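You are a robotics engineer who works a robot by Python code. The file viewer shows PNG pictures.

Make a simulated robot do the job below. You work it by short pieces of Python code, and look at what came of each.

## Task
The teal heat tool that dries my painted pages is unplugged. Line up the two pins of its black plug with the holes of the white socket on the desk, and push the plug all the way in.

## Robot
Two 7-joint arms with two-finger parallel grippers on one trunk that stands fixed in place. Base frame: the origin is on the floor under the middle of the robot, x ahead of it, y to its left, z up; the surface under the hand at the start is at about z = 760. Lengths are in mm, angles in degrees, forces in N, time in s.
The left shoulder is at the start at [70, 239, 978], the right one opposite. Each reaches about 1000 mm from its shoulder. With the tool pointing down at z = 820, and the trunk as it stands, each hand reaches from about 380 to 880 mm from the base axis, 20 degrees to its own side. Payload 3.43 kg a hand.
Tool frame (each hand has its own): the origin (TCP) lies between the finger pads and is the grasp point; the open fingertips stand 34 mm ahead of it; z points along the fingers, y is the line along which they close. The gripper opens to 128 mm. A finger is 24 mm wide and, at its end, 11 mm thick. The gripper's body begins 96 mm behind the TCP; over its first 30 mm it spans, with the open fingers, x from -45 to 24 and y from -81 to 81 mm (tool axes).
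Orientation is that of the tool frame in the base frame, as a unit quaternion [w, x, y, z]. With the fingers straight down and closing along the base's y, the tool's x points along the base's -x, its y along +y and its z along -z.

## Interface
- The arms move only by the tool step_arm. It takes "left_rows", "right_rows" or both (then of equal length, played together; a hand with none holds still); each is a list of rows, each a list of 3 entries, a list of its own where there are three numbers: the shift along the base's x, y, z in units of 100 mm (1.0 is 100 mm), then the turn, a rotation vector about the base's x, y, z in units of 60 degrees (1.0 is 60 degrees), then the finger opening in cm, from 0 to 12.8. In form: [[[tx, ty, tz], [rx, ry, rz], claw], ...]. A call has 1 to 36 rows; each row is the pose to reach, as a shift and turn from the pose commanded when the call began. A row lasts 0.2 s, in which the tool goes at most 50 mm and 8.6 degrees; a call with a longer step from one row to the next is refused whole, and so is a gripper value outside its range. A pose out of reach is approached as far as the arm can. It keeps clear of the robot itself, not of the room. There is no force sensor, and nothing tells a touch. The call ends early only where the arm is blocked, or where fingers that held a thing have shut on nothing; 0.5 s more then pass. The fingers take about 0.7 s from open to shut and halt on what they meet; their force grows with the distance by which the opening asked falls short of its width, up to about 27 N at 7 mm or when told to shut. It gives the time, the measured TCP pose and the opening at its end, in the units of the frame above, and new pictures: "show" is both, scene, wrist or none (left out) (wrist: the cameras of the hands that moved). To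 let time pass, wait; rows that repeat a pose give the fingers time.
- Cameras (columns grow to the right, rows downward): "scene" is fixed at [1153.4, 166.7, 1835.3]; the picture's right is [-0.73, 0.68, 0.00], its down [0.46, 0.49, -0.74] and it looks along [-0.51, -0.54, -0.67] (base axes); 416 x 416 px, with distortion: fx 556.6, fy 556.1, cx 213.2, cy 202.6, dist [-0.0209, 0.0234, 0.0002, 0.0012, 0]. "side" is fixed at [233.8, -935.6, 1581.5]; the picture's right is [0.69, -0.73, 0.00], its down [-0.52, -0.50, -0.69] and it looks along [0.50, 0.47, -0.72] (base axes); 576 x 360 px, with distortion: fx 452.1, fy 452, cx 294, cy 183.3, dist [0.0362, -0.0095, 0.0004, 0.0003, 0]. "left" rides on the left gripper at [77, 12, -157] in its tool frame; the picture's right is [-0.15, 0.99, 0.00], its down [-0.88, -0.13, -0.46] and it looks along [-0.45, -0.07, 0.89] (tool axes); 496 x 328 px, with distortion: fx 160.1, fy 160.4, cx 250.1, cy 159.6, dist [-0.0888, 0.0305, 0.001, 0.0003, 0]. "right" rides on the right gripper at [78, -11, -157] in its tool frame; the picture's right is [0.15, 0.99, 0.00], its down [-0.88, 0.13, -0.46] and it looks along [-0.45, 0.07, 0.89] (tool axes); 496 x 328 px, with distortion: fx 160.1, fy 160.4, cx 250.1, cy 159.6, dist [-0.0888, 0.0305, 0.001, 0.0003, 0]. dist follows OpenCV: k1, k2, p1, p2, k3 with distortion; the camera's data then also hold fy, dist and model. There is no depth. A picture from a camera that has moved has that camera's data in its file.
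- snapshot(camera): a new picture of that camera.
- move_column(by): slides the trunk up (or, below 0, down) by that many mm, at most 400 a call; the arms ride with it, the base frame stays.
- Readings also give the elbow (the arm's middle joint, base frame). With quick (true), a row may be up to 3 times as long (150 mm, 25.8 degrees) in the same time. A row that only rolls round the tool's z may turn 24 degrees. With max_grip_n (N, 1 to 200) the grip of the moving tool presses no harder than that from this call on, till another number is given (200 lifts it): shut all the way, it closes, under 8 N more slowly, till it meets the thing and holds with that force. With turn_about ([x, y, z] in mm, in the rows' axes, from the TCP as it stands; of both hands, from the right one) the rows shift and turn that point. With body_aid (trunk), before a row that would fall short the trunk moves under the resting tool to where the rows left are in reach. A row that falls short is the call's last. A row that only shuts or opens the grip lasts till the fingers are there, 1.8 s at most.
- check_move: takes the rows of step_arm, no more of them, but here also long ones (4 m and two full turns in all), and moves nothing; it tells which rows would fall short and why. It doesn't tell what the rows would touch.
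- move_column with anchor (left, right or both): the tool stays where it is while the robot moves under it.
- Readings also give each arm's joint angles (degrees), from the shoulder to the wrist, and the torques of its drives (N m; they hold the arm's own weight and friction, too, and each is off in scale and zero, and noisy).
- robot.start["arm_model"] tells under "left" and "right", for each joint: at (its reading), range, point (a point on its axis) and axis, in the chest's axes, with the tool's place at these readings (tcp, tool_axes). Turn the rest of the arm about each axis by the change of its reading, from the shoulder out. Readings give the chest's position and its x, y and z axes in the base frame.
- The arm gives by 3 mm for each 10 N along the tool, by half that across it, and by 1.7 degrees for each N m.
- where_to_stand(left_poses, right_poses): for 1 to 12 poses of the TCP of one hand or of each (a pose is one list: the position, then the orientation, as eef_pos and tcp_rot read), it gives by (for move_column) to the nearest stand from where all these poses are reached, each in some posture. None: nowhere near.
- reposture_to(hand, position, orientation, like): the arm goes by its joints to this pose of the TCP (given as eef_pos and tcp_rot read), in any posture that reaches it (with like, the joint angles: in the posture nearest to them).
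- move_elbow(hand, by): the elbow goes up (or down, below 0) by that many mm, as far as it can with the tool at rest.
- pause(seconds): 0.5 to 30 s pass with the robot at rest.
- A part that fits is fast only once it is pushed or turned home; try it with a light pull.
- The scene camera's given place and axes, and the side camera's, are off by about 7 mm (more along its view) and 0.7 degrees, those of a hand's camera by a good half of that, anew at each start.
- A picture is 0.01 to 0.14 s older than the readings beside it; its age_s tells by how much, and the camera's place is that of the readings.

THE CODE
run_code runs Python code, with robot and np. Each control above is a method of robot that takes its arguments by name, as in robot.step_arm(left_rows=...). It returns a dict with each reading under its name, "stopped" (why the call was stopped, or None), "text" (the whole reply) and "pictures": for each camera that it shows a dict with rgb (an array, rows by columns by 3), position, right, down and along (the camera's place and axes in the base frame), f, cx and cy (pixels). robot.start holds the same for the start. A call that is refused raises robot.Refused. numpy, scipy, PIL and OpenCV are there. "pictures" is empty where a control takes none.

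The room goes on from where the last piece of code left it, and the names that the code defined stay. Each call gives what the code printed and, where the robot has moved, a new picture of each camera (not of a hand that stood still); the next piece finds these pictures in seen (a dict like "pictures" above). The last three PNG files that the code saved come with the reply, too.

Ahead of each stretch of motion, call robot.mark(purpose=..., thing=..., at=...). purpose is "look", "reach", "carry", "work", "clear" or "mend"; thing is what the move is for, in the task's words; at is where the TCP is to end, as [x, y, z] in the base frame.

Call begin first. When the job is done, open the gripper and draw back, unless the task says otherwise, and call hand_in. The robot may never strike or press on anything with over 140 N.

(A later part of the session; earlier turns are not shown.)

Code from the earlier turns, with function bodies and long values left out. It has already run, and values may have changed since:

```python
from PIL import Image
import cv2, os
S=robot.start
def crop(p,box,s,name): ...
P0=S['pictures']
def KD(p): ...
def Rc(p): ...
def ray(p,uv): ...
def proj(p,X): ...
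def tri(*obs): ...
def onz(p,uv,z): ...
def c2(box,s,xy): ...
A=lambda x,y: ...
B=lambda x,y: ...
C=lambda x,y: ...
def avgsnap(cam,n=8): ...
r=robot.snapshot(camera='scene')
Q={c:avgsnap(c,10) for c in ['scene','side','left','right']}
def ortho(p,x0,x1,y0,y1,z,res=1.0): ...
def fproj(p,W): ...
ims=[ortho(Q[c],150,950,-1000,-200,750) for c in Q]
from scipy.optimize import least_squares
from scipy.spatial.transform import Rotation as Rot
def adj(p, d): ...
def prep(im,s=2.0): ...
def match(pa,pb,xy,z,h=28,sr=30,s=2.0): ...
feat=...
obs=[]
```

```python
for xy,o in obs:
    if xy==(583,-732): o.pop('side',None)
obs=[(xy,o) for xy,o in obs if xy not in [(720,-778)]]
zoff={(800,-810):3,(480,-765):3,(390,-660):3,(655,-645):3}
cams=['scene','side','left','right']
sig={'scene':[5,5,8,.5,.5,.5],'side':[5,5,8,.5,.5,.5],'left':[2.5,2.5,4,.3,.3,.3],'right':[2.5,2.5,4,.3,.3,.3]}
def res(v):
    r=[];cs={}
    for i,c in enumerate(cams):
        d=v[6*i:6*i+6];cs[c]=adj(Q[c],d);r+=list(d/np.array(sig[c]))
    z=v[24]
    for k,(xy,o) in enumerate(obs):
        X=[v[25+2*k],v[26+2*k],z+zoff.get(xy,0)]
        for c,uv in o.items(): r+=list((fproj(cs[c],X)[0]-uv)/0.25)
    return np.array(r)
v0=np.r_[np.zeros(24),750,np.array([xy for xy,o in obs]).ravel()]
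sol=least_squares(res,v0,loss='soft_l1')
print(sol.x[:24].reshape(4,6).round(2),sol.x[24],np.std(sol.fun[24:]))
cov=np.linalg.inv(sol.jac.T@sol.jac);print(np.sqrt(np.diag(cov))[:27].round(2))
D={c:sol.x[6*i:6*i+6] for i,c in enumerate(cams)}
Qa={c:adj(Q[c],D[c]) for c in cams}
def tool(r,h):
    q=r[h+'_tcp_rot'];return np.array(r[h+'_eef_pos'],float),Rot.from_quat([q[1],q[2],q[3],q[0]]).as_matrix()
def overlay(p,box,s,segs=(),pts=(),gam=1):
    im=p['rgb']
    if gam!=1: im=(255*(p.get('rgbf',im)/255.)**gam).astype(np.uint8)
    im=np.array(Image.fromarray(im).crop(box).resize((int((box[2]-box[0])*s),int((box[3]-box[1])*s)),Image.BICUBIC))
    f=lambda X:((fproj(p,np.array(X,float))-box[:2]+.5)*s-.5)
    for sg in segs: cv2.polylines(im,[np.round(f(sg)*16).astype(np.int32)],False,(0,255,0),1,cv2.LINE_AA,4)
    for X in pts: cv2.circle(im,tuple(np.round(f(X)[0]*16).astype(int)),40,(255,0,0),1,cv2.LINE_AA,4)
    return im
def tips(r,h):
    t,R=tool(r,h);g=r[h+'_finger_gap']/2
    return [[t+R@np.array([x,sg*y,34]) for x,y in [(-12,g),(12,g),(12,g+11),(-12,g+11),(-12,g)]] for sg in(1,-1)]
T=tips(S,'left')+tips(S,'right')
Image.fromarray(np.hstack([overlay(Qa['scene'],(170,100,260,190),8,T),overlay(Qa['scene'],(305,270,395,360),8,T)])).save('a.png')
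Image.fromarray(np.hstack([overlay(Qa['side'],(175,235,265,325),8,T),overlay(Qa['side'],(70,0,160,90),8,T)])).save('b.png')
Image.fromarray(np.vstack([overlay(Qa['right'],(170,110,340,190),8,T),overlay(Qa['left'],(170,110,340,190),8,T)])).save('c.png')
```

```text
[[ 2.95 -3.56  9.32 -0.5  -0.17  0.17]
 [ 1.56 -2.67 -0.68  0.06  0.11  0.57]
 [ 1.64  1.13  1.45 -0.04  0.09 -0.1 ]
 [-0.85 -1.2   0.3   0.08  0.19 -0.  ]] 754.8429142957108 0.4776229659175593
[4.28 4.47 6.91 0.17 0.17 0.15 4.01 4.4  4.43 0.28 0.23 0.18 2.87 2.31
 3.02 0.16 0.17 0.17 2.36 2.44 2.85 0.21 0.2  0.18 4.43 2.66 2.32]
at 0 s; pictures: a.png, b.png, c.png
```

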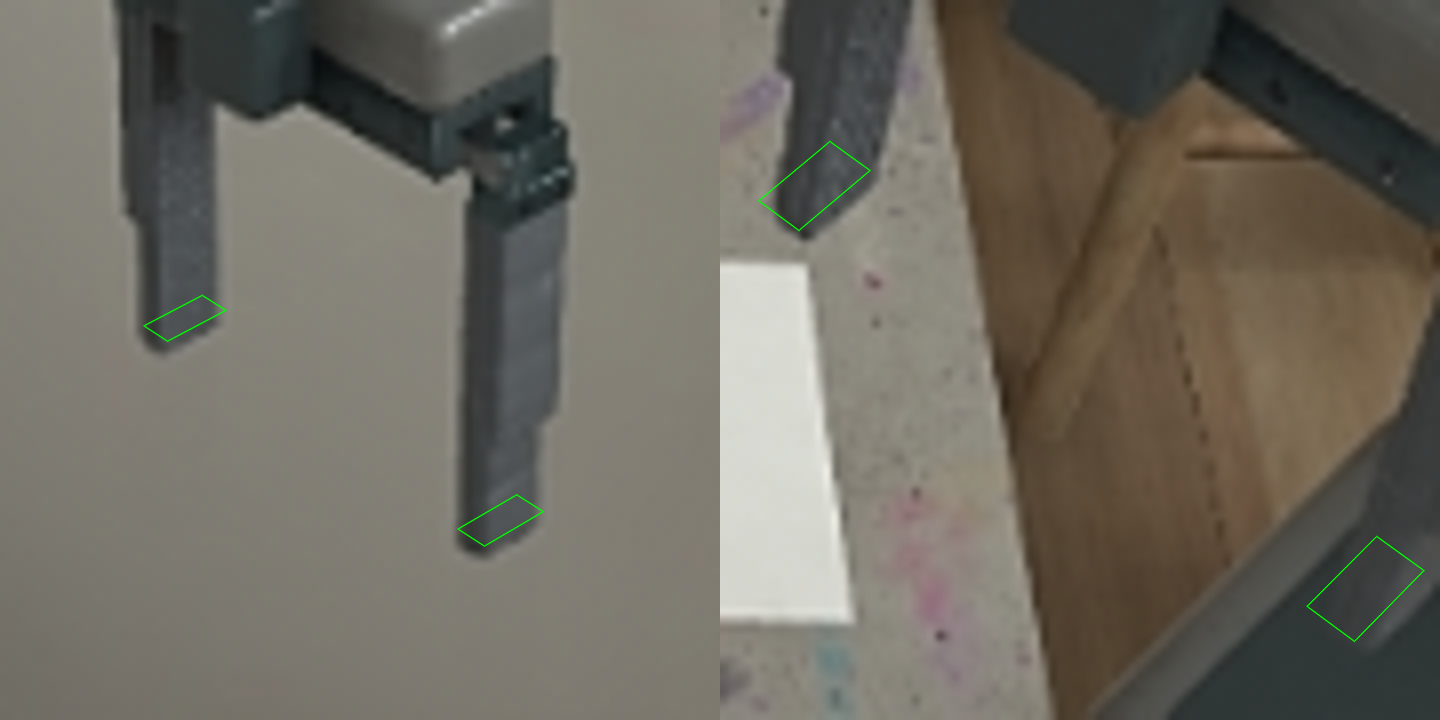

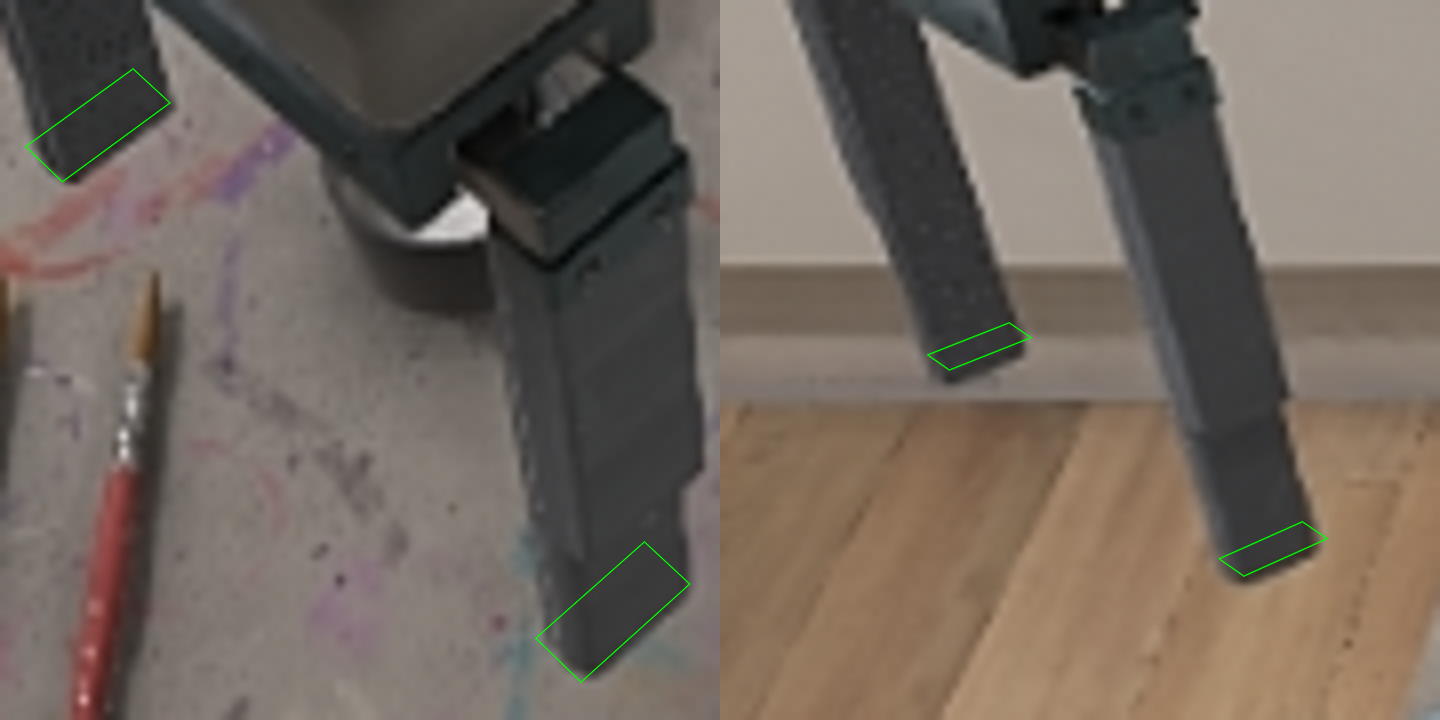

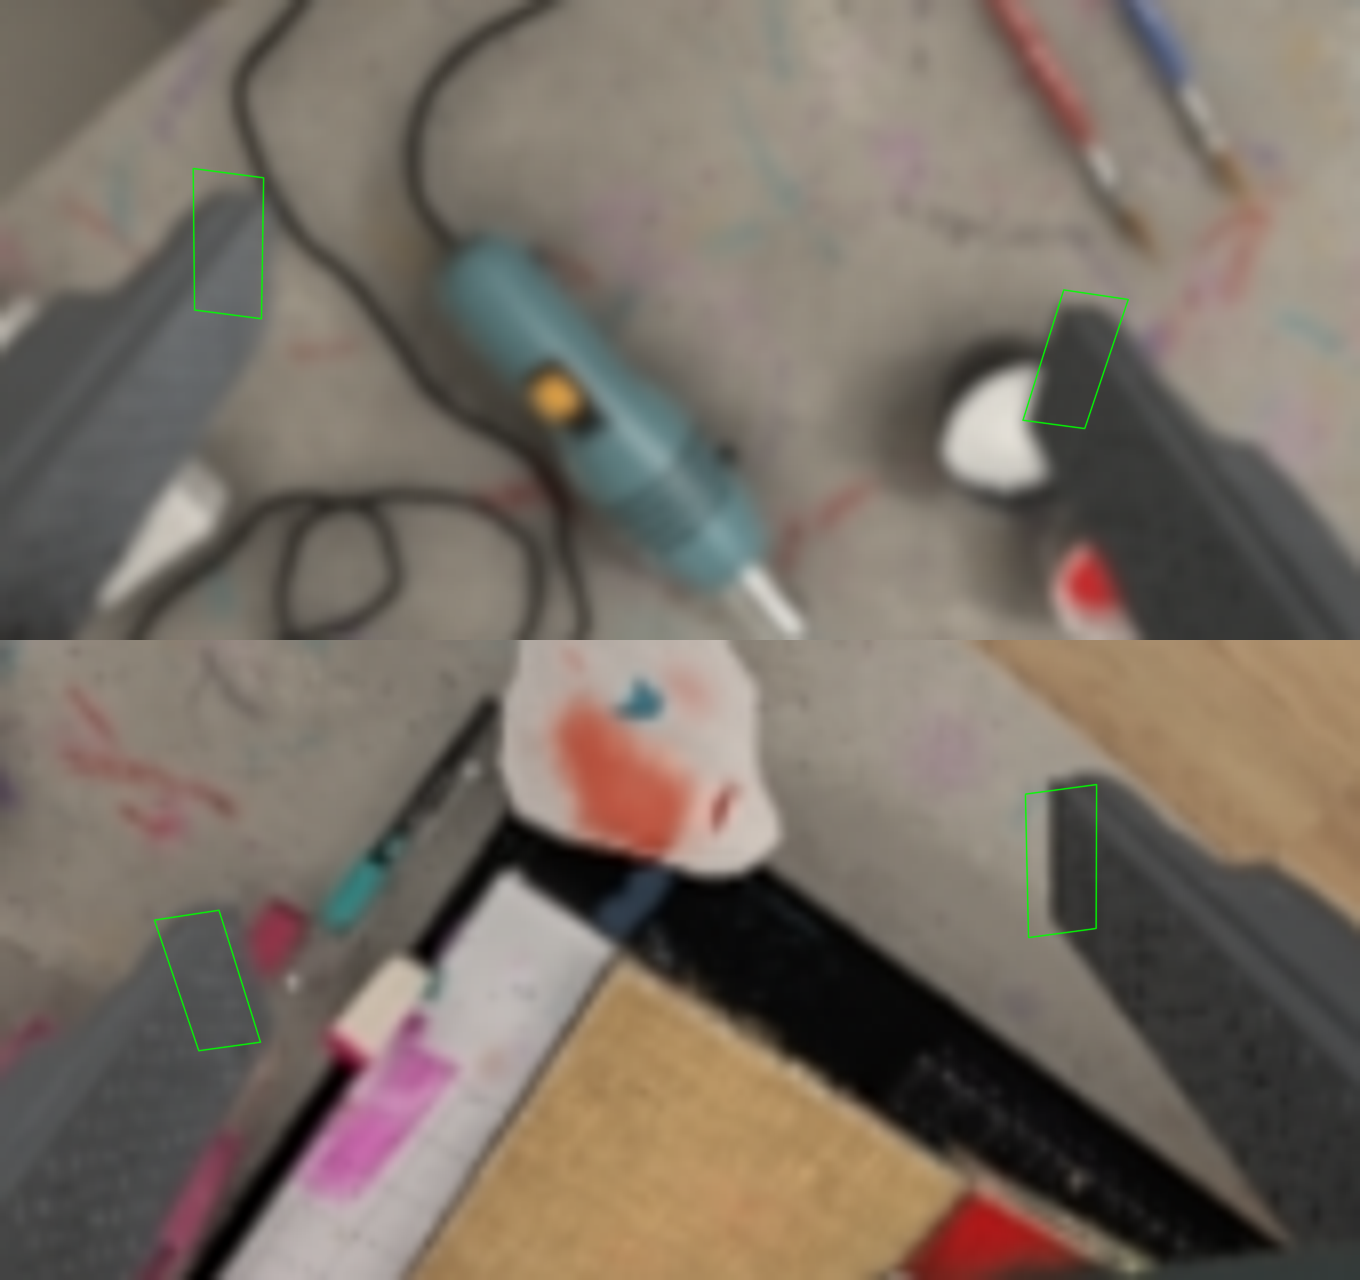

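```python
def tipc(r,h,sg):
    t,R=tool(r,h);return t+R@np.array([0,sg*(r[h+'_finger_gap']/2+5.5),34])
kn=[]
for c,h,sg,off in [('scene','right',-1,(-5,9)),('scene','right',1,(-5,8)),('scene','left',-1,(8,8)),('scene','left',1,(12,8)),('side','right',1,(4,2)),('side','right',-1,(4,0)),('side','left',1,(-3,12)),('side','left',-1,(-3,8)),('right','right',-1,(0,15)),('right','right',1,(2,14)),('left','left',-1,(18,-8)),('left','left',1,(22,-12))]:
    X=tipc(S,h,sg);kn.append((c,X,fproj(Qa[c],X)[0]+np.array(off)/8))
def res2(v):
    r=list(res(v))
    for c,X,uv in kn:
        i=cams.index(c);r+=list((fproj(adj(Q[c],v[6*i:6*i+6]),X)[0]-uv)/0.6)
    return np.array(r)
sol=least_squares(res2,sol.x,loss='soft_l1')
print(sol.x[:24].reshape(4,6).round(2),sol.x[24],np.std(sol.fun[24:]),sol.fun[-24:].round(1))
D={c:sol.x[6*i:6*i+6] for i,c in enumerate(cams)}
Qa={c:adj(Q[c],D[c]) for c in cams};ZD=sol.x[24]
A=lambda x,y:(Qa['scene'],c2((30,190),6,(x,y)))
B=lambda x,y:(Qa['side'],c2((300,200),6,(x,y)))
C=lambda x,y:(Qa['left'],c2((0,100),6,(x,y)))
print('h1',tri(A(359,202),B(710,881),C(237,353)))
print('h2',tri(A(367,173),B(724,944),C(193,336)))
print('plate',tri(A(257,256),B(820,781)),tri(A(441,259),B(556,784)))
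print('box',tri(A(212,297),B(853,741)),tri(A(477,300),B(484,746)))
print('plugtop',tri(A(360,545),B(475,315)))
print('strain',tri(A(371,488),B(490,408)))
print('glass rim',tri(A(492,560),B(268,90)))
A2=lambda x,y:(Qa['scene'],c2((70,265),20,(x,y)))
B2=lambda x,y:(Qa['side'],c2((358,235),20,(x,y)))
for a,b in [((275,220),(595,470)),((540,225),(300,490)),((505,440),(255,225)),((245,435),(555,222))]:
    print('corner',tri(A2(*a),B2(*b)))
print('wall',onz(*B(720,100),ZD),onz(*B(925,800),ZD),onz(*A(170,330),ZD),onz(*A(0,820),ZD))
print('glass edges',onz(*B(174,90),858),onz(*B(365,90),858))
Image.fromarray(np.hstack([overlay(Qa['scene'],(70,265,115,310),16,gam=.5),overlay(Qa['side'],(358,235,403,280),16,gam=.5)])).save('a.png')
Image.fromarray(overlay(Qa['left'],(80,155,140,200),18,gam=.6)).save('b.png')
```

```text
[[ 7.000e-01 -2.950e+00  1.472e+01 -6.400e-01 -3.100e-01 -1.000e-02]
 [ 1.290e+00 -1.240e+00 -9.600e-01 -3.000e-02  1.000e-01  3.400e-01]
 [-6.600e-01  2.890e+00  1.760e+00 -1.200e-01  2.800e-01 -3.200e-01]
 [-9.500e-01 -3.810e+00 -1.340e+00  3.200e-01  2.000e-01 -2.800e-01]] 758.4796414888917 0.4781007204611884 [-0.2 -0.4  0.3 -0.3 -0.3  0.2  0.1  0.4 -0.3 -0.1  0.1 -0.3 -0.2 -0.9
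 -0.  -0.4  0.7 -0.2 -0.9 -1.1 -0.2  0.1 -0.7  0.1]
h1 (array([ 642.2, -854.7,  798.1]), [array([0. , 0.1]), array([-0.1,  0.2]), array([-0.3,  0.1])])
h2 (array([ 628.9, -868. ,  798.3]), [array([0. , 0.1]), array([-0.1,  0.2]), array([-0.3,  0.1])])
plate (array([ 693.4, -860.7,  795.2]), [array([-0.4, -0.1]), array([-0.5,  0.2])]) (array([ 635.8, -803.3,  796. ]), [array([-0.5, -0.1]), array([-0.8,  0.2])])
box (array([ 717.7, -860.6,  786.3]), [array([-0.2, -0.1]), array([-0.3,  0.1])]) (array([ 634.9, -778.8,  787.8]), [array([-0.5, -0.1]), array([-0.7,  0.2])])
plugtop (array([ 756.3, -684.7,  801.1]), [array([-0.4, -0.1]), array([-0.5,  0.1])])
strain (array([ 733.2, -710.3,  796.2]), [array([ 0.1, -0. ]), array([0.1, 0. ])])
glass rim (array([ 745.4, -596.1,  859.1]), [array([ 0., -0.]), array([-0.,  0.])])
corner (array([ 757.9, -707. ,  801. ]), [array([ 0.2, -0. ]), array([ 0.2, -0. ])])
corner (array([ 734.8, -685.8,  800. ]), [array([-0.1, -0.1]), array([-0.1,  0.1])])
corner (array([ 757.7, -661.6,  799.7]), [array([-0.5, -0.1]), array([-0.6,  0.2])])
corner (array([ 780. , -683.9,  799.4]), [array([-0.6, -0.2]), array([-0.7,  0.2])])
wall [ 935.5 -679.8  758.5] [ 733.3 -885.   758.5] [ 731.  -882.1  758.5] [ 920.2 -697.   758.5]
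glass edges [ 723.6 -572.1  858. ] [ 769.5 -619.8  858. ]
at 0 s; pictures: a.png, b.png
```

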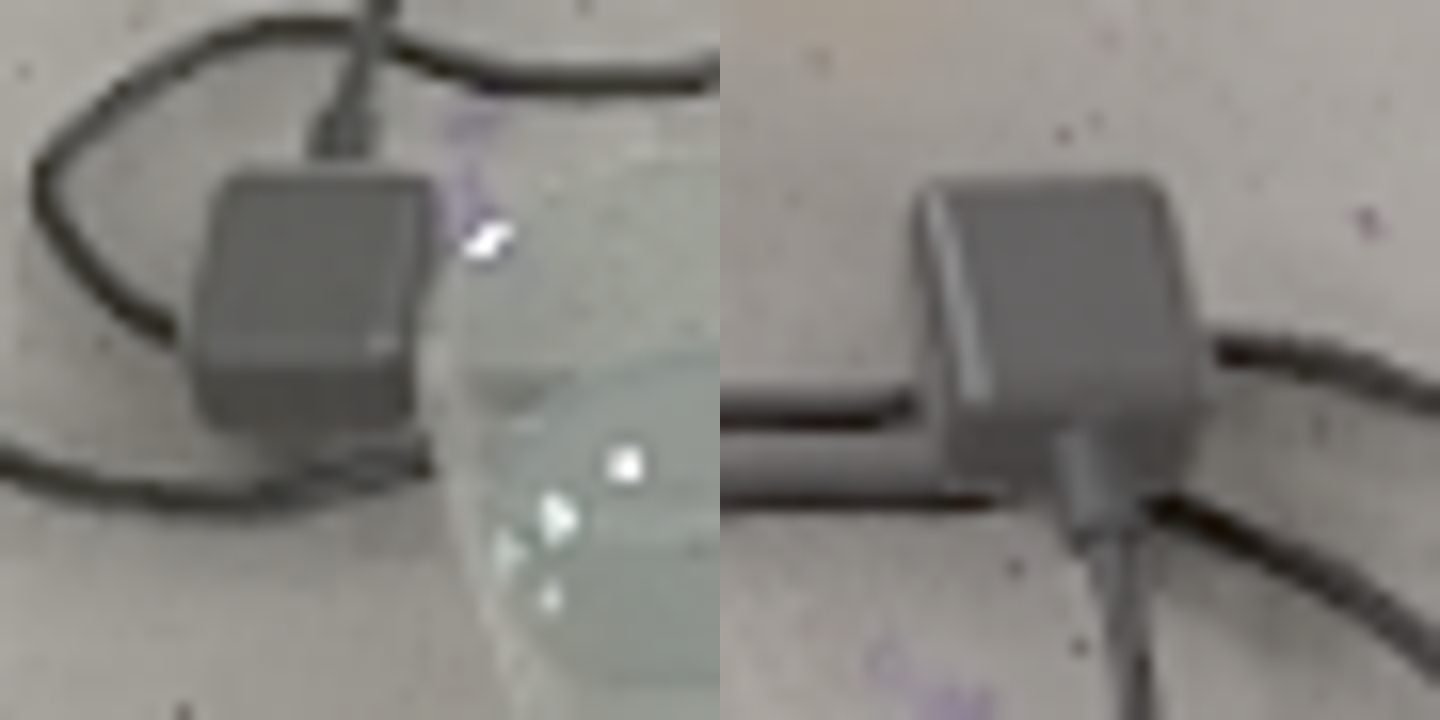

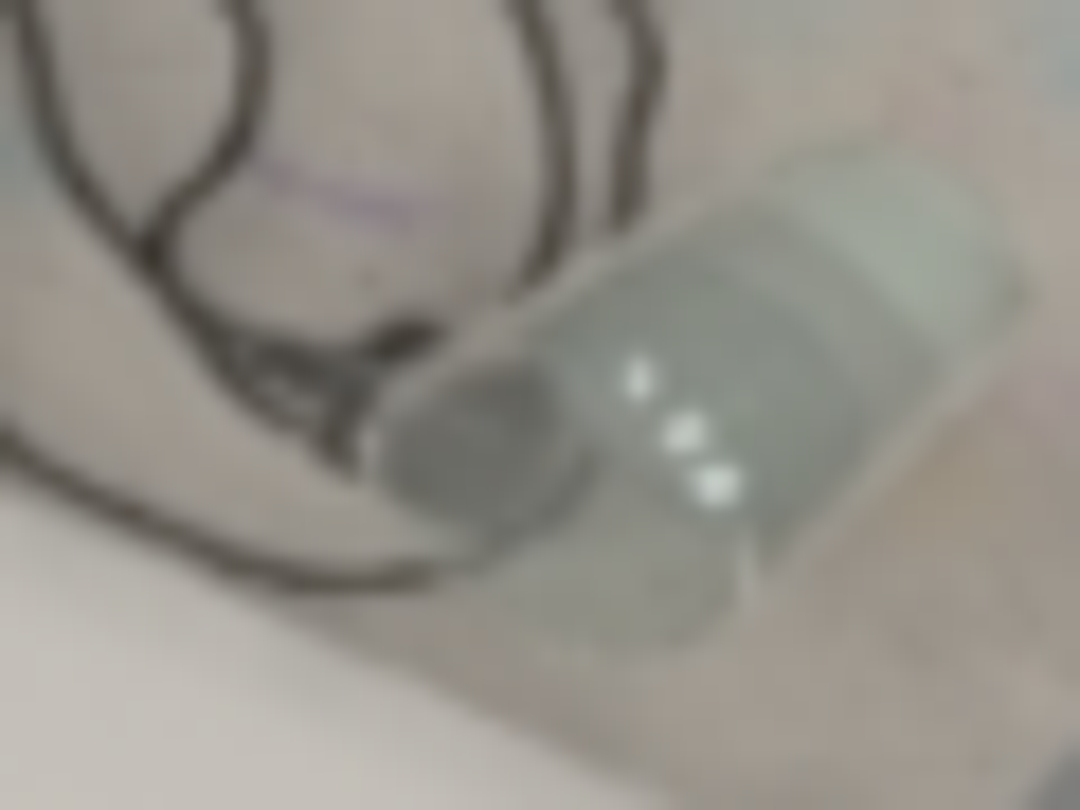

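```python
np.set_printoptions(suppress=True,precision=2)
U=np.array([1,1,0])/2**.5;V=np.array([1,-1,0])/2**.5;Z=np.array([0,0,1.])
def W(u,v,z): return u*U+v*V+z*Z
def uvz(X): X=np.array(X);return np.array([X@U,X@V,X@Z])
def orthod(p,u0,u1,v0,v1,z,res,gam=.6):
    vs,us=np.meshgrid(np.arange(v0,v1,res),np.arange(u1,u0,-res))
    Wp=us.ravel()[:,None]*U+vs.ravel()[:,None]*V+z*Z
    uv=fproj(p,Wp).reshape(us.shape+(2,)).astype(np.float32)
    im=cv2.remap(p.get('rgbf',p['rgb']).astype(np.float32),uv[...,0],uv[...,1],cv2.INTER_CUBIC)
    return (255*(np.clip(im,0,255)/255)**gam).astype(np.uint8)
Image.fromarray(np.vstack([np.hstack([orthod(Qa[c],-10,110,960,1080,z,.25) for c in ['scene','side','left']]) for z in (761,800)])).save('a.png')
pc=np.array([757.5,-684.5,0])
def boxsegs(c,R,h):
    import itertools
    sg=[]
    for ax in range(3):
        for s1,s2 in itertools.product((-1,1),(-1,1)):
            e=[]
            for s in(-1,1):
                k=[s1,s2];k.insert(ax,s);e.append(c+R@(np.array(k)*h))
            sg.append(e)
    return sg
Rd=np.stack([V,U,Z],1)
bs=boxsegs(pc+Z*789,Rd,np.array([16,17,12]))
Image.fromarray(np.hstack([overlay(Qa['left'],(90,165,120,195),24,bs+[[pc+s*9.5*ax+Z*z for z in(758.5,777)] for s in(1,-1)],gam=.6) for ax in (U,V)])).save('b.png')
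A3=lambda x,y:(Qa['scene'],c2((0,0),3,(x,y)))
B3=lambda x,y:(Qa['side'],c2((0,0),2.5,(x,y)))
def onpl(p,uv,n,c):
    o,d=ray(p,uv);return o+d*(c-o@n)/(d@n)
for q in [A3(175,690),A3(192,680),A3(120,470),A3(143,430),A3(20,0),A3(50,0)]: print('duct scene',uvz(onpl(*q,U,-148)))
for q in [B3(1148,860),B3(1440,372)]: print('duct side',uvz(onpl(*q,U,-148)))
for q in [B3(1163,897),B3(1440,440),B3(1188,897),B3(1440,500)]: print('duct side',uvz(onpl(*q,U,-172)))
for z in (1200,1250,1300,1350,1400): print('shelf',z,uvz(onz(*A3(240,143),z)),uvz(onz(*A3(0,650),z)),uvz(onz(*A3(80,140),z)))
print('rail',uvz(onpl(*B3(1105,300),V,1144)),uvz(onpl(*B3(1210,130),V,1144)))
```

```text
duct scene [-148.   1147.49  773.91]
duct scene [-148.   1129.64  787.05]
duct scene [-148.   1147.17 1021.43]
duct scene [-148.   1120.63 1061.41]
duct scene [-148.   1135.59 1405.15]
duct scene [-148.   1115.63 1405.39]
duct side [-148.   1131.15  802.38]
duct side [-148.   1129.36 1266.06]
duct side [-172.  1136.3  796.7]
duct side [-172.   1125.65 1250.25]
duct side [-172.   1153.87  796.18]
duct side [-172.   1142.51 1212.9 ]
shelf 1200 [-366.35 1068.23 1200.  ] [ 255.9  1070.21 1200.  ] [-367.77 1203.57 1200.  ]
shelf 1250 [-263.82 1038.67 1250.  ] [ 308.86 1040.44 1250.  ] [-265.09 1163.26 1250.  ]
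shelf 1300 [-161.36 1009.18 1300.  ] [ 361.83 1010.81 1300.  ] [-162.49 1122.89 1300.  ]
shelf 1350 [ -58.83  979.63 1350.  ] [ 414.72  981.11 1350.  ] [ -59.82 1082.58 1350.  ]
shelf 1400 [  43.7   950.07 1400.  ] [ 467.75  951.41 1400.  ] [  42.71 1042.28 1400.  ]
rail [ 222.77 1144.   1012.13] [ 146.22 1144.   1207.52]
at 0 s; pictures: a.png, b.png
```

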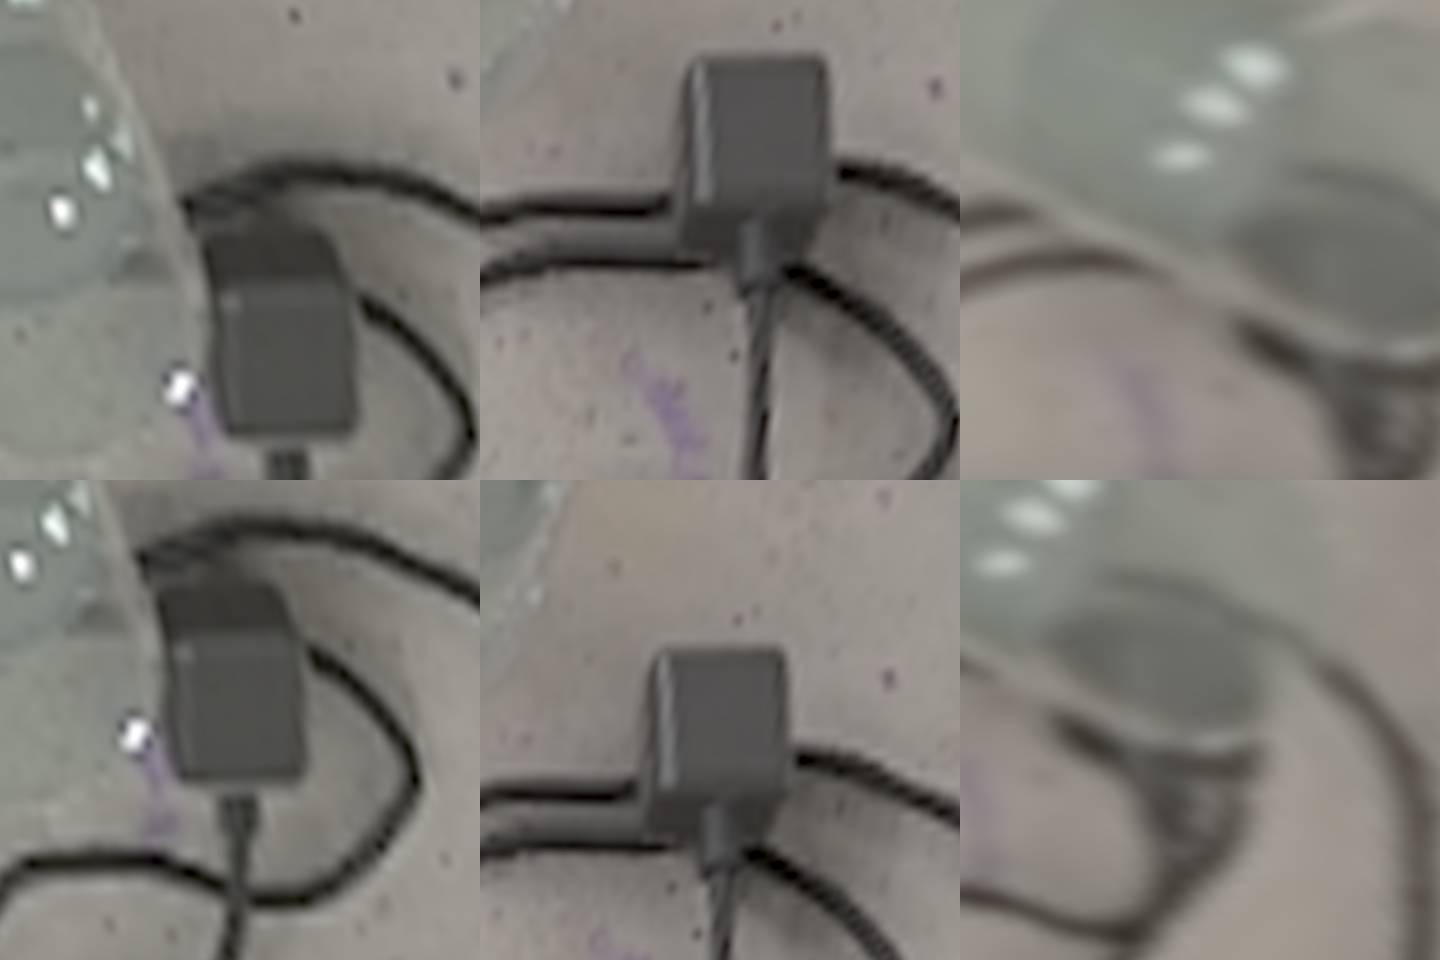

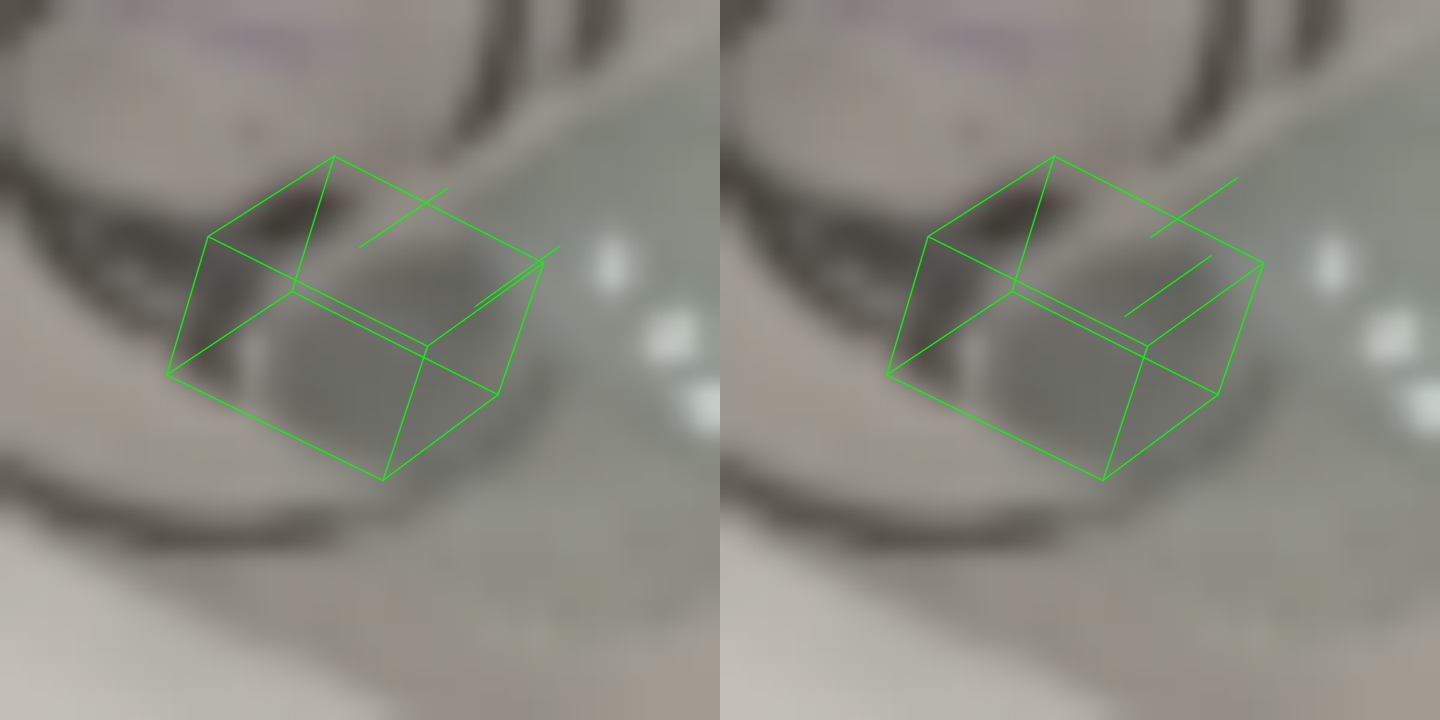

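```python
R0=np.diag([-1.,1,-1])
def ori(h,t): return (Rot.from_euler('z',h,degrees=True)*Rot.from_euler('y',-t,degrees=True)).as_matrix()@R0
def quat(R): q=Rot.from_matrix(R).as_quat();return [float(q[3]),*map(float,q[:3])]
cmd=list(tool(S,'right'))
def row(p,R,g,base=None):
    b=base or cmd
    return [list(map(float,(np.array(p)-b[0])/100)),list(map(float,np.degrees(Rot.from_matrix(R@b[1].T).as_rotvec())/60)),float(g/10)]
def grasp(h,t,off,zlow=781):
    R=ori(h,t)
    low=np.array([757.5,-684.5,zlow])+R[:,1]*off   # lowest finger corner under pad centroid
    return low-R@np.array([12,0,34]),R
for h in (45,40,38,36,34,30):
    p,R=grasp(h,42,4)
    pre=p-R[:,2]*70+R[:,1]*10
    r=robot.check_move(right_rows=[row(pre,R,70),row(p,R,70)])
    w=p-R[:,2]*236
    print(h,p,np.linalg.norm(w-[70.2,-239.9,977]),r['text'])
    print('   ',robot.where_to_stand(right_poses=[list(map(float,p))+quat(R)])['text'])
```

```text
45 [ 744.89 -691.45  814.3 ] 796.4750956331608 right hand would fall short: row 1, 2 (row 1: joint 1, 5 at its end (1 is at the shoulder); short by 33.0 mm and 6.0 degrees; no clear posture reaches the last pose from here; it does with the tool turned by [-16.0, -16.0, -20.0] degrees about the base axes; with body_aid the robot looks for a place from which the rows are in reach)
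    by: None
40 [ 744.33 -690.33  814.3 ] 781.5239372291734 right hand would fall short: row 1, 2 (row 1: joint 1, 5 at its end (1 is at the shoulder); short by 15.0 mm and 2.0 degrees; no clear posture reaches the last pose from here; it does with the tool turned by [-17.0, -14.0, -20.0] degrees about the base axes; with body_aid the robot looks for a place from which the rows are in reach)
    by: None
38 [ 744.14 -689.86  814.3 ] 775.5785846934506 right hand would fall short: row 1, 2 (row 1: joint 1, 5 at its end (1 is at the shoulder); short by 8.0 mm and 1.0 degrees; no clear posture reaches the last pose from here; it does with the tool turned by [-18.0, -14.0, -20.0] degrees about the base axes; with body_aid the robot looks for a place from which the rows are in reach)
    by: None
36 [ 743.96 -689.39  814.3 ] 769.6650323013378 right hand would fall short: row 2 (row 2: joint 1, 5 at its end (1 is at the shoulder); short by 68.0 mm and 0.0 degrees; another posture of the arm reaches the last pose; with body_aid the robot looks for a place from which the rows are in reach)
    by: None
34 [ 743.8  -688.92  814.3 ] 763.791306769883 right hand would fall short: row 2 (row 2: joint 1, 5 at its end (1 is at the shoulder); short by 48.0 mm and 0.0 degrees; another posture of the arm reaches the last pose; with body_aid the robot looks for a place from which the rows are in reach)
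    by: None
30 [ 743.52 -687.95  814.3 ] 752.1961258017031 right hand would fall short: row 2 (row 2: joint 1, 5 at its end (1 is at the shoulder); short by 25.0 mm and 0.0 degrees; another posture of the arm reaches the last pose; with body_aid the robot looks for a place from which the rows are in reach)
    by: None
at 0 s; pictures: scene, side
```

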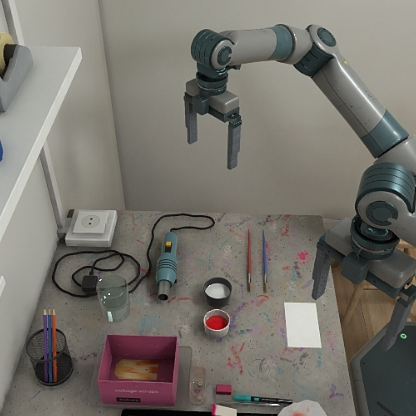

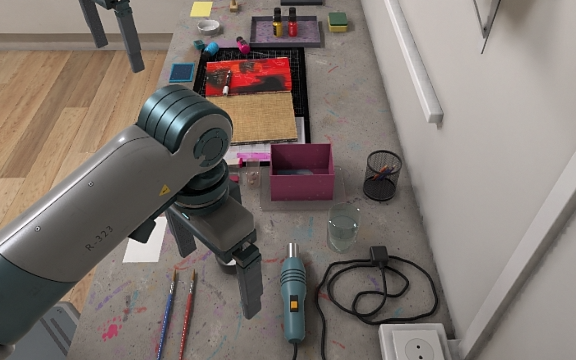

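```python
M=S['arm_model']['right'];q0=np.array(M['at']);lim=np.array(M['range'])
CP=np.array(S['chest position']);CA=np.array(S['chest axes']).T
def fk(q):
    R=np.eye(3);t=np.zeros(3);pts=[]
    for i in range(7):
        a=np.array(M['axis'][i]);p=np.array(M['point'][i]);pts.append(R@p+t)
        Ri=Rot.from_rotvec(a/np.linalg.norm(a)*np.radians(q[i]-q0[i])).as_matrix()
        t=t+R@(p-Ri@p);R=R@Ri
    return CP+CA@(R@np.array(M['tcp'])+t),CA@R@np.array(M['tool_axes']).T,CP+np.array(pts)@CA.T
def ik(p,R,qi,w=0.02):
    def f(q):
        a,b,_=fk(q);return np.r_[a-p,4*np.degrees(Rot.from_matrix(b@R.T).as_rotvec()),w*(q-qi)]
    s=least_squares(f,np.clip(qi,lim[:,0]+1,lim[:,1]-1),bounds=(lim[:,0],lim[:,1]));return s.x,np.linalg.norm(s.fun[:6])
print(fk(q0))
p,R=grasp(33,42,4)
pre=p-R[:,2]*60+R[:,1]*60+Z*100
rng=np.random.default_rng(0)
for k in range(25):
    q,e=ik(pre,ori(25,35),rng.uniform(lim[:,0],lim[:,1]))
    if e<1: print(q.round(0),fk(q)[2][3].round(0))
```

```text
(array([ 405.05, -625.47, 1073.86]), array([[-1., -0.,  0.],
       [-0.,  1., -0.],
       [-0., -0., -1.]]), array([[  70.24, -163.69,  976.68],
       [  70.25, -239.89,  976.69],
       [  64.39, -349.06, 1044.14],
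       [  82.77, -601.27, 1208.65],
       [ 183.01, -627.86, 1252.27],
       [ 404.6 , -625.16, 1309.87],
       [ 404.72, -625.22, 1254.86]]))
[ 139.   61. -147.   58.  -42.   65.  136.] [ 236. -607. 1127.]
[ 139.   32.  147.   58. -142.  -64.  -84.] [ 321. -484. 1226.]
[121.  19. 109.  58. -95. -87. -98.] [ 415. -410. 1169.]
[-48. 115.  50.  58. -54.  70. 141.] [ 236. -617. 1098.]
[  74.   47.    4.   58. -135.  115.  137.] [ 360. -553.  929.]
[ -39.  145.  -28.   58. -149.  -62.  -81.] [ 310. -496. 1225.]
[  76.   56.  -17.   58.   66. -105.  -36.] [ 319. -589.  947.]
[-42. 118.  37.  58. 135. -67. -43.] [ 236. -610. 1120.]
[114.  68. -96.  58. -71.  79. 145.] [ 246. -625. 1050.]
[  74.   49.    1.   58. -131.  113.  139.] [ 352. -561.  931.]
[  75.   54.  -12.   58.   62. -107.  -37.] [ 326. -583.  942.]
[-47. 116.  47.  58. 128. -69. -40.] [ 236. -616. 1102.]
[ 139.   61. -147.   58.  -42.   65.  136.] [ 236. -607. 1127.]
[105.  18.  81.  58. 116. 106.  86.] [ 453. -402. 1083.]
[-66. 112.  83.  58. 109. -79. -35.] [ 246. -625. 1051.]
at 0 s; pictures: none, as the robot has not moved
```

```python
p,R=grasp(34,42,5)
Rpre=ori(30,40)
pre=p-R[:,2]*70+R[:,1]*20+Z*25
print(pre)
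for qi in ([85,62,-40,45,80,-100,-40],[100,64,-70,45,100,-90,-40],[110,64,-90,45,110,-85,-40]):
    q1,e=ik(pre,Rpre,np.array(qi,float));print('q',q1,e)
    for s in np.linspace(0,1,9):
        a,b,pts=fk(q0+(q1-q0)*s);print('  ',a.round(0),b[:,2],pts[3].round(0))
    qg,e=ik(p,R,q1);print('grasp',qg,e)
    Rs=ori(-45,42);ps=np.array([635.5,-861.3,803])-Rs@np.array([12,0,34])
    qs,e=ik(ps,Rs,q1);print('sock',qs,e,fk(qs)[2][3])
```

```text
[ 693.22 -697.7   891.32]
q [ 77.14  61.31 -35.7   45.37  85.49 -89.64 -50.11] 0.00275457539459407
   [ 405. -625. 1074.] [ 0. -0. -1.] [  83. -601. 1209.]
   [ 398. -686. 1053.] [ 0.15  0.07 -0.99] [  59. -630. 1157.]
   [ 400. -734. 1019.] [ 0.27  0.13 -0.95] [  53. -651. 1101.]
   [ 418. -767.  977.] [ 0.36  0.19 -0.91] [  64. -664. 1048.]
   [ 451. -784.  934.] [ 0.44  0.24 -0.87] [  92. -668. 1001.]
   [ 500. -784.  899.] [ 0.49  0.28 -0.83] [ 133. -665.  965.]
   [ 560. -767.  877.] [ 0.52  0.31 -0.8 ] [ 183. -653.  944.]
   [ 627. -738.  874.] [ 0.54  0.32 -0.78] [ 238. -634.  940.]
   [ 693. -698.  891.] [ 0.56  0.32 -0.77] [ 293. -606.  953.]
grasp [ 79.89  51.43 -36.81  23.13  84.37 -84.32 -67.93] 0.0275467937841088
sock [ 55.16  72.78 -32.62  68.98  48.97 -72.45  33.14] 0.02293525179521121 [ 203.88 -643.83  917.21]
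q [ 90.32  65.92 -68.17  45.38 105.41 -80.3  -51.  ] 0.0027091414500167816
   [ 405. -625. 1074.] [ 0. -0. -1.] [  83. -601. 1209.]
   [ 392. -686. 1044.] [ 0.14  0.1  -0.98] [  54. -629. 1158.]
   [ 393. -732. 1000.] [ 0.26  0.19 -0.95] [  44. -649. 1104.]
   [ 412. -761.  950.] [ 0.35  0.26 -0.9 ] [  53. -663. 1051.]
   [ 449. -772.  903.] [ 0.42  0.32 -0.85] [  80. -668. 1006.]
   [ 501. -767.  868.] [ 0.47  0.36 -0.81] [ 121. -666.  975.]
   [ 564. -749.  852.] [ 0.5   0.37 -0.78] [ 171. -657.  961.]
   [ 630. -725.  859.] [ 0.52  0.36 -0.77] [ 223. -641.  966.]
   [ 693. -698.  891.] [ 0.56  0.32 -0.77] [ 273. -619.  990.]
grasp [ 85.54  54.17 -65.88  23.14 108.79 -78.81 -68.57] 0.02597346841015302
sock [ 80.26  77.88 -70.91  68.99  59.16 -64.27  39.51] 0.025692536903594167 [ 190.52 -652.2   966.87]
q [ 99.99  66.75 -87.97  45.38 116.3  -75.63 -52.82] 0.002943012374292278
   [ 405. -625. 1074.] [ 0. -0. -1.] [  83. -601. 1209.]
   [ 389. -687. 1038.] [ 0.14  0.13 -0.98] [  50. -629. 1157.]
   [ 388. -732.  987.] [ 0.25  0.23 -0.94] [  38. -650. 1101.]
   [ 409. -756.  931.] [ 0.35  0.32 -0.88] [  48. -663. 1047.]
   [ 449. -762.  881.] [ 0.41  0.38 -0.83] [  77. -669. 1003.]
   [ 505. -753.  846.] [ 0.46  0.41 -0.79] [ 120. -667.  975.]
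   [ 569. -735.  834.] [ 0.48  0.42 -0.77] [ 170. -658.  967.]
   [ 634. -714.  848.] [ 0.51  0.39 -0.76] [ 222. -642.  980.]
   [ 693. -698.  891.] [ 0.56  0.32 -0.77] [ 266. -621. 1012.]
grasp [ 89.75  54.85 -83.45  23.15 123.11 -75.92 -70.  ] 0.026857659219826576
sock [ 94.63  78.38 -90.15  68.99  62.86 -60.99  41.56] 0.02833345992019384 [ 188.26 -652.87  986.12]
at 0 s; pictures: none, as the robot has not moved
```

```python
t0,Rt0=tool(S,'right')
camT=Rt0.T@(Q['right']['position']-t0);camR=Rc(Q['right'])@Rt0
def handcam(p,R):
    q=dict(Q['right']);q['position']=p+R@camT;q['right'],q['down'],q['along']=camR@R.T;return adj(q,D['right'])
pre=np.array([668,-700,945.]);Rpre=ori(22,30)
q1,e=ik(pre,Rpre,np.array([85,62,-45,45,90,-95,-40.]));print(q1,e)
for s in np.linspace(0,1,9):
    a,b,pts=fk(q0+(q1-q0)*s);print('  ',a.round(0),b[:,2],pts[3].round(0))
print(fproj(handcam(pre,Rpre),np.array([[635.5,-861.3,798],[757.5,-684.5,790]])))
```

```text
[ 89.61  62.71 -48.87  49.55  80.76 -96.43 -36.74] 0.0014790417334191444
   [ 405. -625. 1074.] [ 0. -0. -1.] [  83. -601. 1209.]
   [ 389. -689. 1052.] [ 0.13  0.06 -0.99] [  54. -630. 1157.]
   [ 385. -738. 1014.] [ 0.23  0.12 -0.97] [  46. -650. 1101.]
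   [ 400. -769.  970.] [ 0.31  0.17 -0.94] [  57. -663. 1048.]
   [ 433. -782.  929.] [ 0.36  0.21 -0.91] [  87. -668. 1003.]
   [ 484. -778.  900.] [ 0.4   0.24 -0.89] [ 131. -665.  973.]
   [ 544. -760.  891.] [ 0.42  0.25 -0.87] [ 183. -654.  961.]
   [ 608. -733.  905.] [ 0.44  0.24 -0.87] [ 238. -635.  969.]
   [ 668. -700.  945.] [ 0.46  0.19 -0.87] [ 289. -609.  997.]
[[152.54  -3.07]
 [242.39 119.73]]
at 0 s; pictures: none, as the robot has not moved
```

```python
pre=np.array([645,-715,955.]);Rpre=ori(22,27)
q1,e=ik(pre,Rpre,np.array([85,62,-42,45,88,-95,-40.]));print(q1,e)
print(min(fk(q0+(q1-q0)*s)[0][2] for s in np.linspace(0,1,21)))
print(fproj(handcam(pre,Rpre),np.array([[635.5,-861.3,798],[757.5,-684.5,790]])))
robot.mark(purpose='reach',thing='black plug',at=[float(x) for x in pre])
r=robot.reposture_to(hand='right',position=[float(x) for x in pre],orientation=quat(Rpre),like=[float(x) for x in q1])
print(r['text']);cmd=[pre,Rpre];r1=r
```

```text
[  91.49   62.97  -47.66   48.16   77.4  -101.26  -38.55] 0.0020199611669940755
898.1058523622457
[[170.69  30.93]
 [243.57 130.25]]
t: 5.4
left_eef_pos: [596.0, -92.5, 1117.9]
left_tcp_rot: [-0.001, 0.0, 1.0, 0.001]
left_finger_gap: 128.1
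left_joint angles: [121.6, -5.7, -78.8, 49.4, -69.3, 115.1, -117.1]
left_joint torques: [24.12, 5.66, 5.88, -1.64, 0.07, 0.06, 0.12]
left_elbow: [426.3, 164.4, 1206.3]
right_eef_pos: [645.5, -715.9, 955.4]
right_tcp_rot: [0.23, -0.183, 0.955, 0.044]
right_finger_gap: 127.8
right_joint angles: [90.2, 63.1, -44.6, 49.8, 75.9, -102.5, -37.6]
right_joint torques: [19.9, 0.82, 6.97, 4.24, 0.42, 0.32, 0.14]
right_elbow: [284.6, -611.7, 1002.3]
trunk travel left (down, up): [-458.0, 482.0]
chest position: [4.0, -2.7, 976.1]
chest axes: [[1.0, 0.0, -0.004], [0.0, 1.0, 0.0028], [0.004, -0.0027, 1.0]]
at 5 s; pictures: scene, right, side
```

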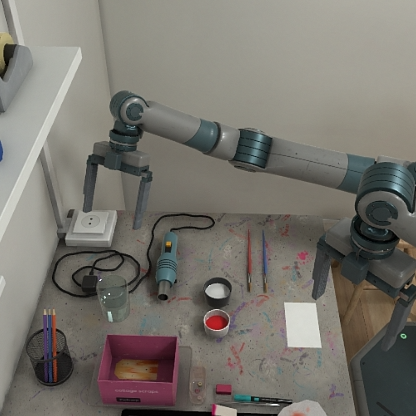

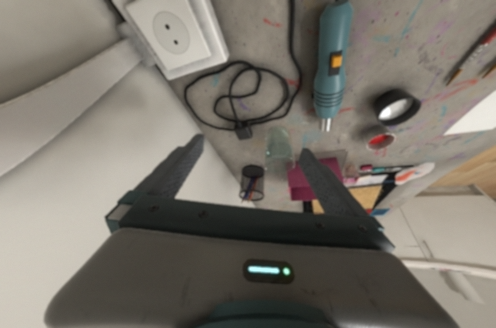

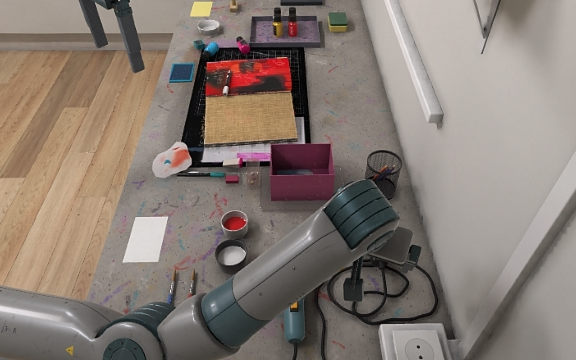

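```python
H1=avgsnap('right',10);H1a=adj(H1,D['right'])
Sc1=avgsnap('scene',4);Si1=avgsnap('side',4)
holes=np.array([[642.2,-854.7,798.1],[628.9,-868,798.3]])
Image.fromarray(np.hstack([overlay(H1a,(223,108,263,148),18,gam=.6),overlay(H1a,(223,108,263,148),18,bs+[[pc+s*9.5*V+Z*z for z in(758.5,777)] for s in(1,-1)],gam=.6)])).save('a.png')
Image.fromarray(overlay(H1a,(110,0,310,150),7,pts=holes)).save('b.png')
for h in (39,38,37,36,35,34,32):
    p,R=grasp(h,42,5)
    pre2=p-R[:,2]*55
    rr=robot.check_move(right_rows=[row(pre2,R,70),row(p,R,70)])
    w=p-R[:,2]*236
    print(h,p,np.linalg.norm(w-[70.2,-239.9,977]),rr['text'])
```

```text
39 [ 743.6  -689.32  814.3 ] 777.5535652806557 right hand would fall short: row 1, 2 (row 1: the arm is stretched; short by 11.0 mm and 2.0 degrees; no clear posture reaches the last pose from here; it does with the tool turned by [-17.0, -14.0, -20.0] degrees about the base axes; with body_aid the robot looks for a place from which the rows are in reach)
38 [ 743.52 -689.08  814.3 ] 774.5864403725423 right hand would fall short: row 1, 2 (row 1: the arm is stretched; short by 7.0 mm and 1.0 degrees; no clear posture reaches the last pose from here; it does with the tool turned by [-9.0, -7.0, -10.0] degrees about the base axes; with body_aid the robot looks for a place from which the rows are in reach)
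37 [ 743.44 -688.83  814.3 ] 771.6275947162197 every row is in reach
36 [ 743.37 -688.59  814.3 ] 768.6780304055917 every row is in reach
35 [ 743.3  -688.34  814.3 ] 765.7387583393381 every row is in reach
34 [ 743.24 -688.09  814.3 ] 762.8107979850696 every row is in reach
32 [ 743.12 -687.59  814.3 ] 756.9929315804607 every row is in reach
at 5 s; pictures: scene, side, a.png, b.png
```

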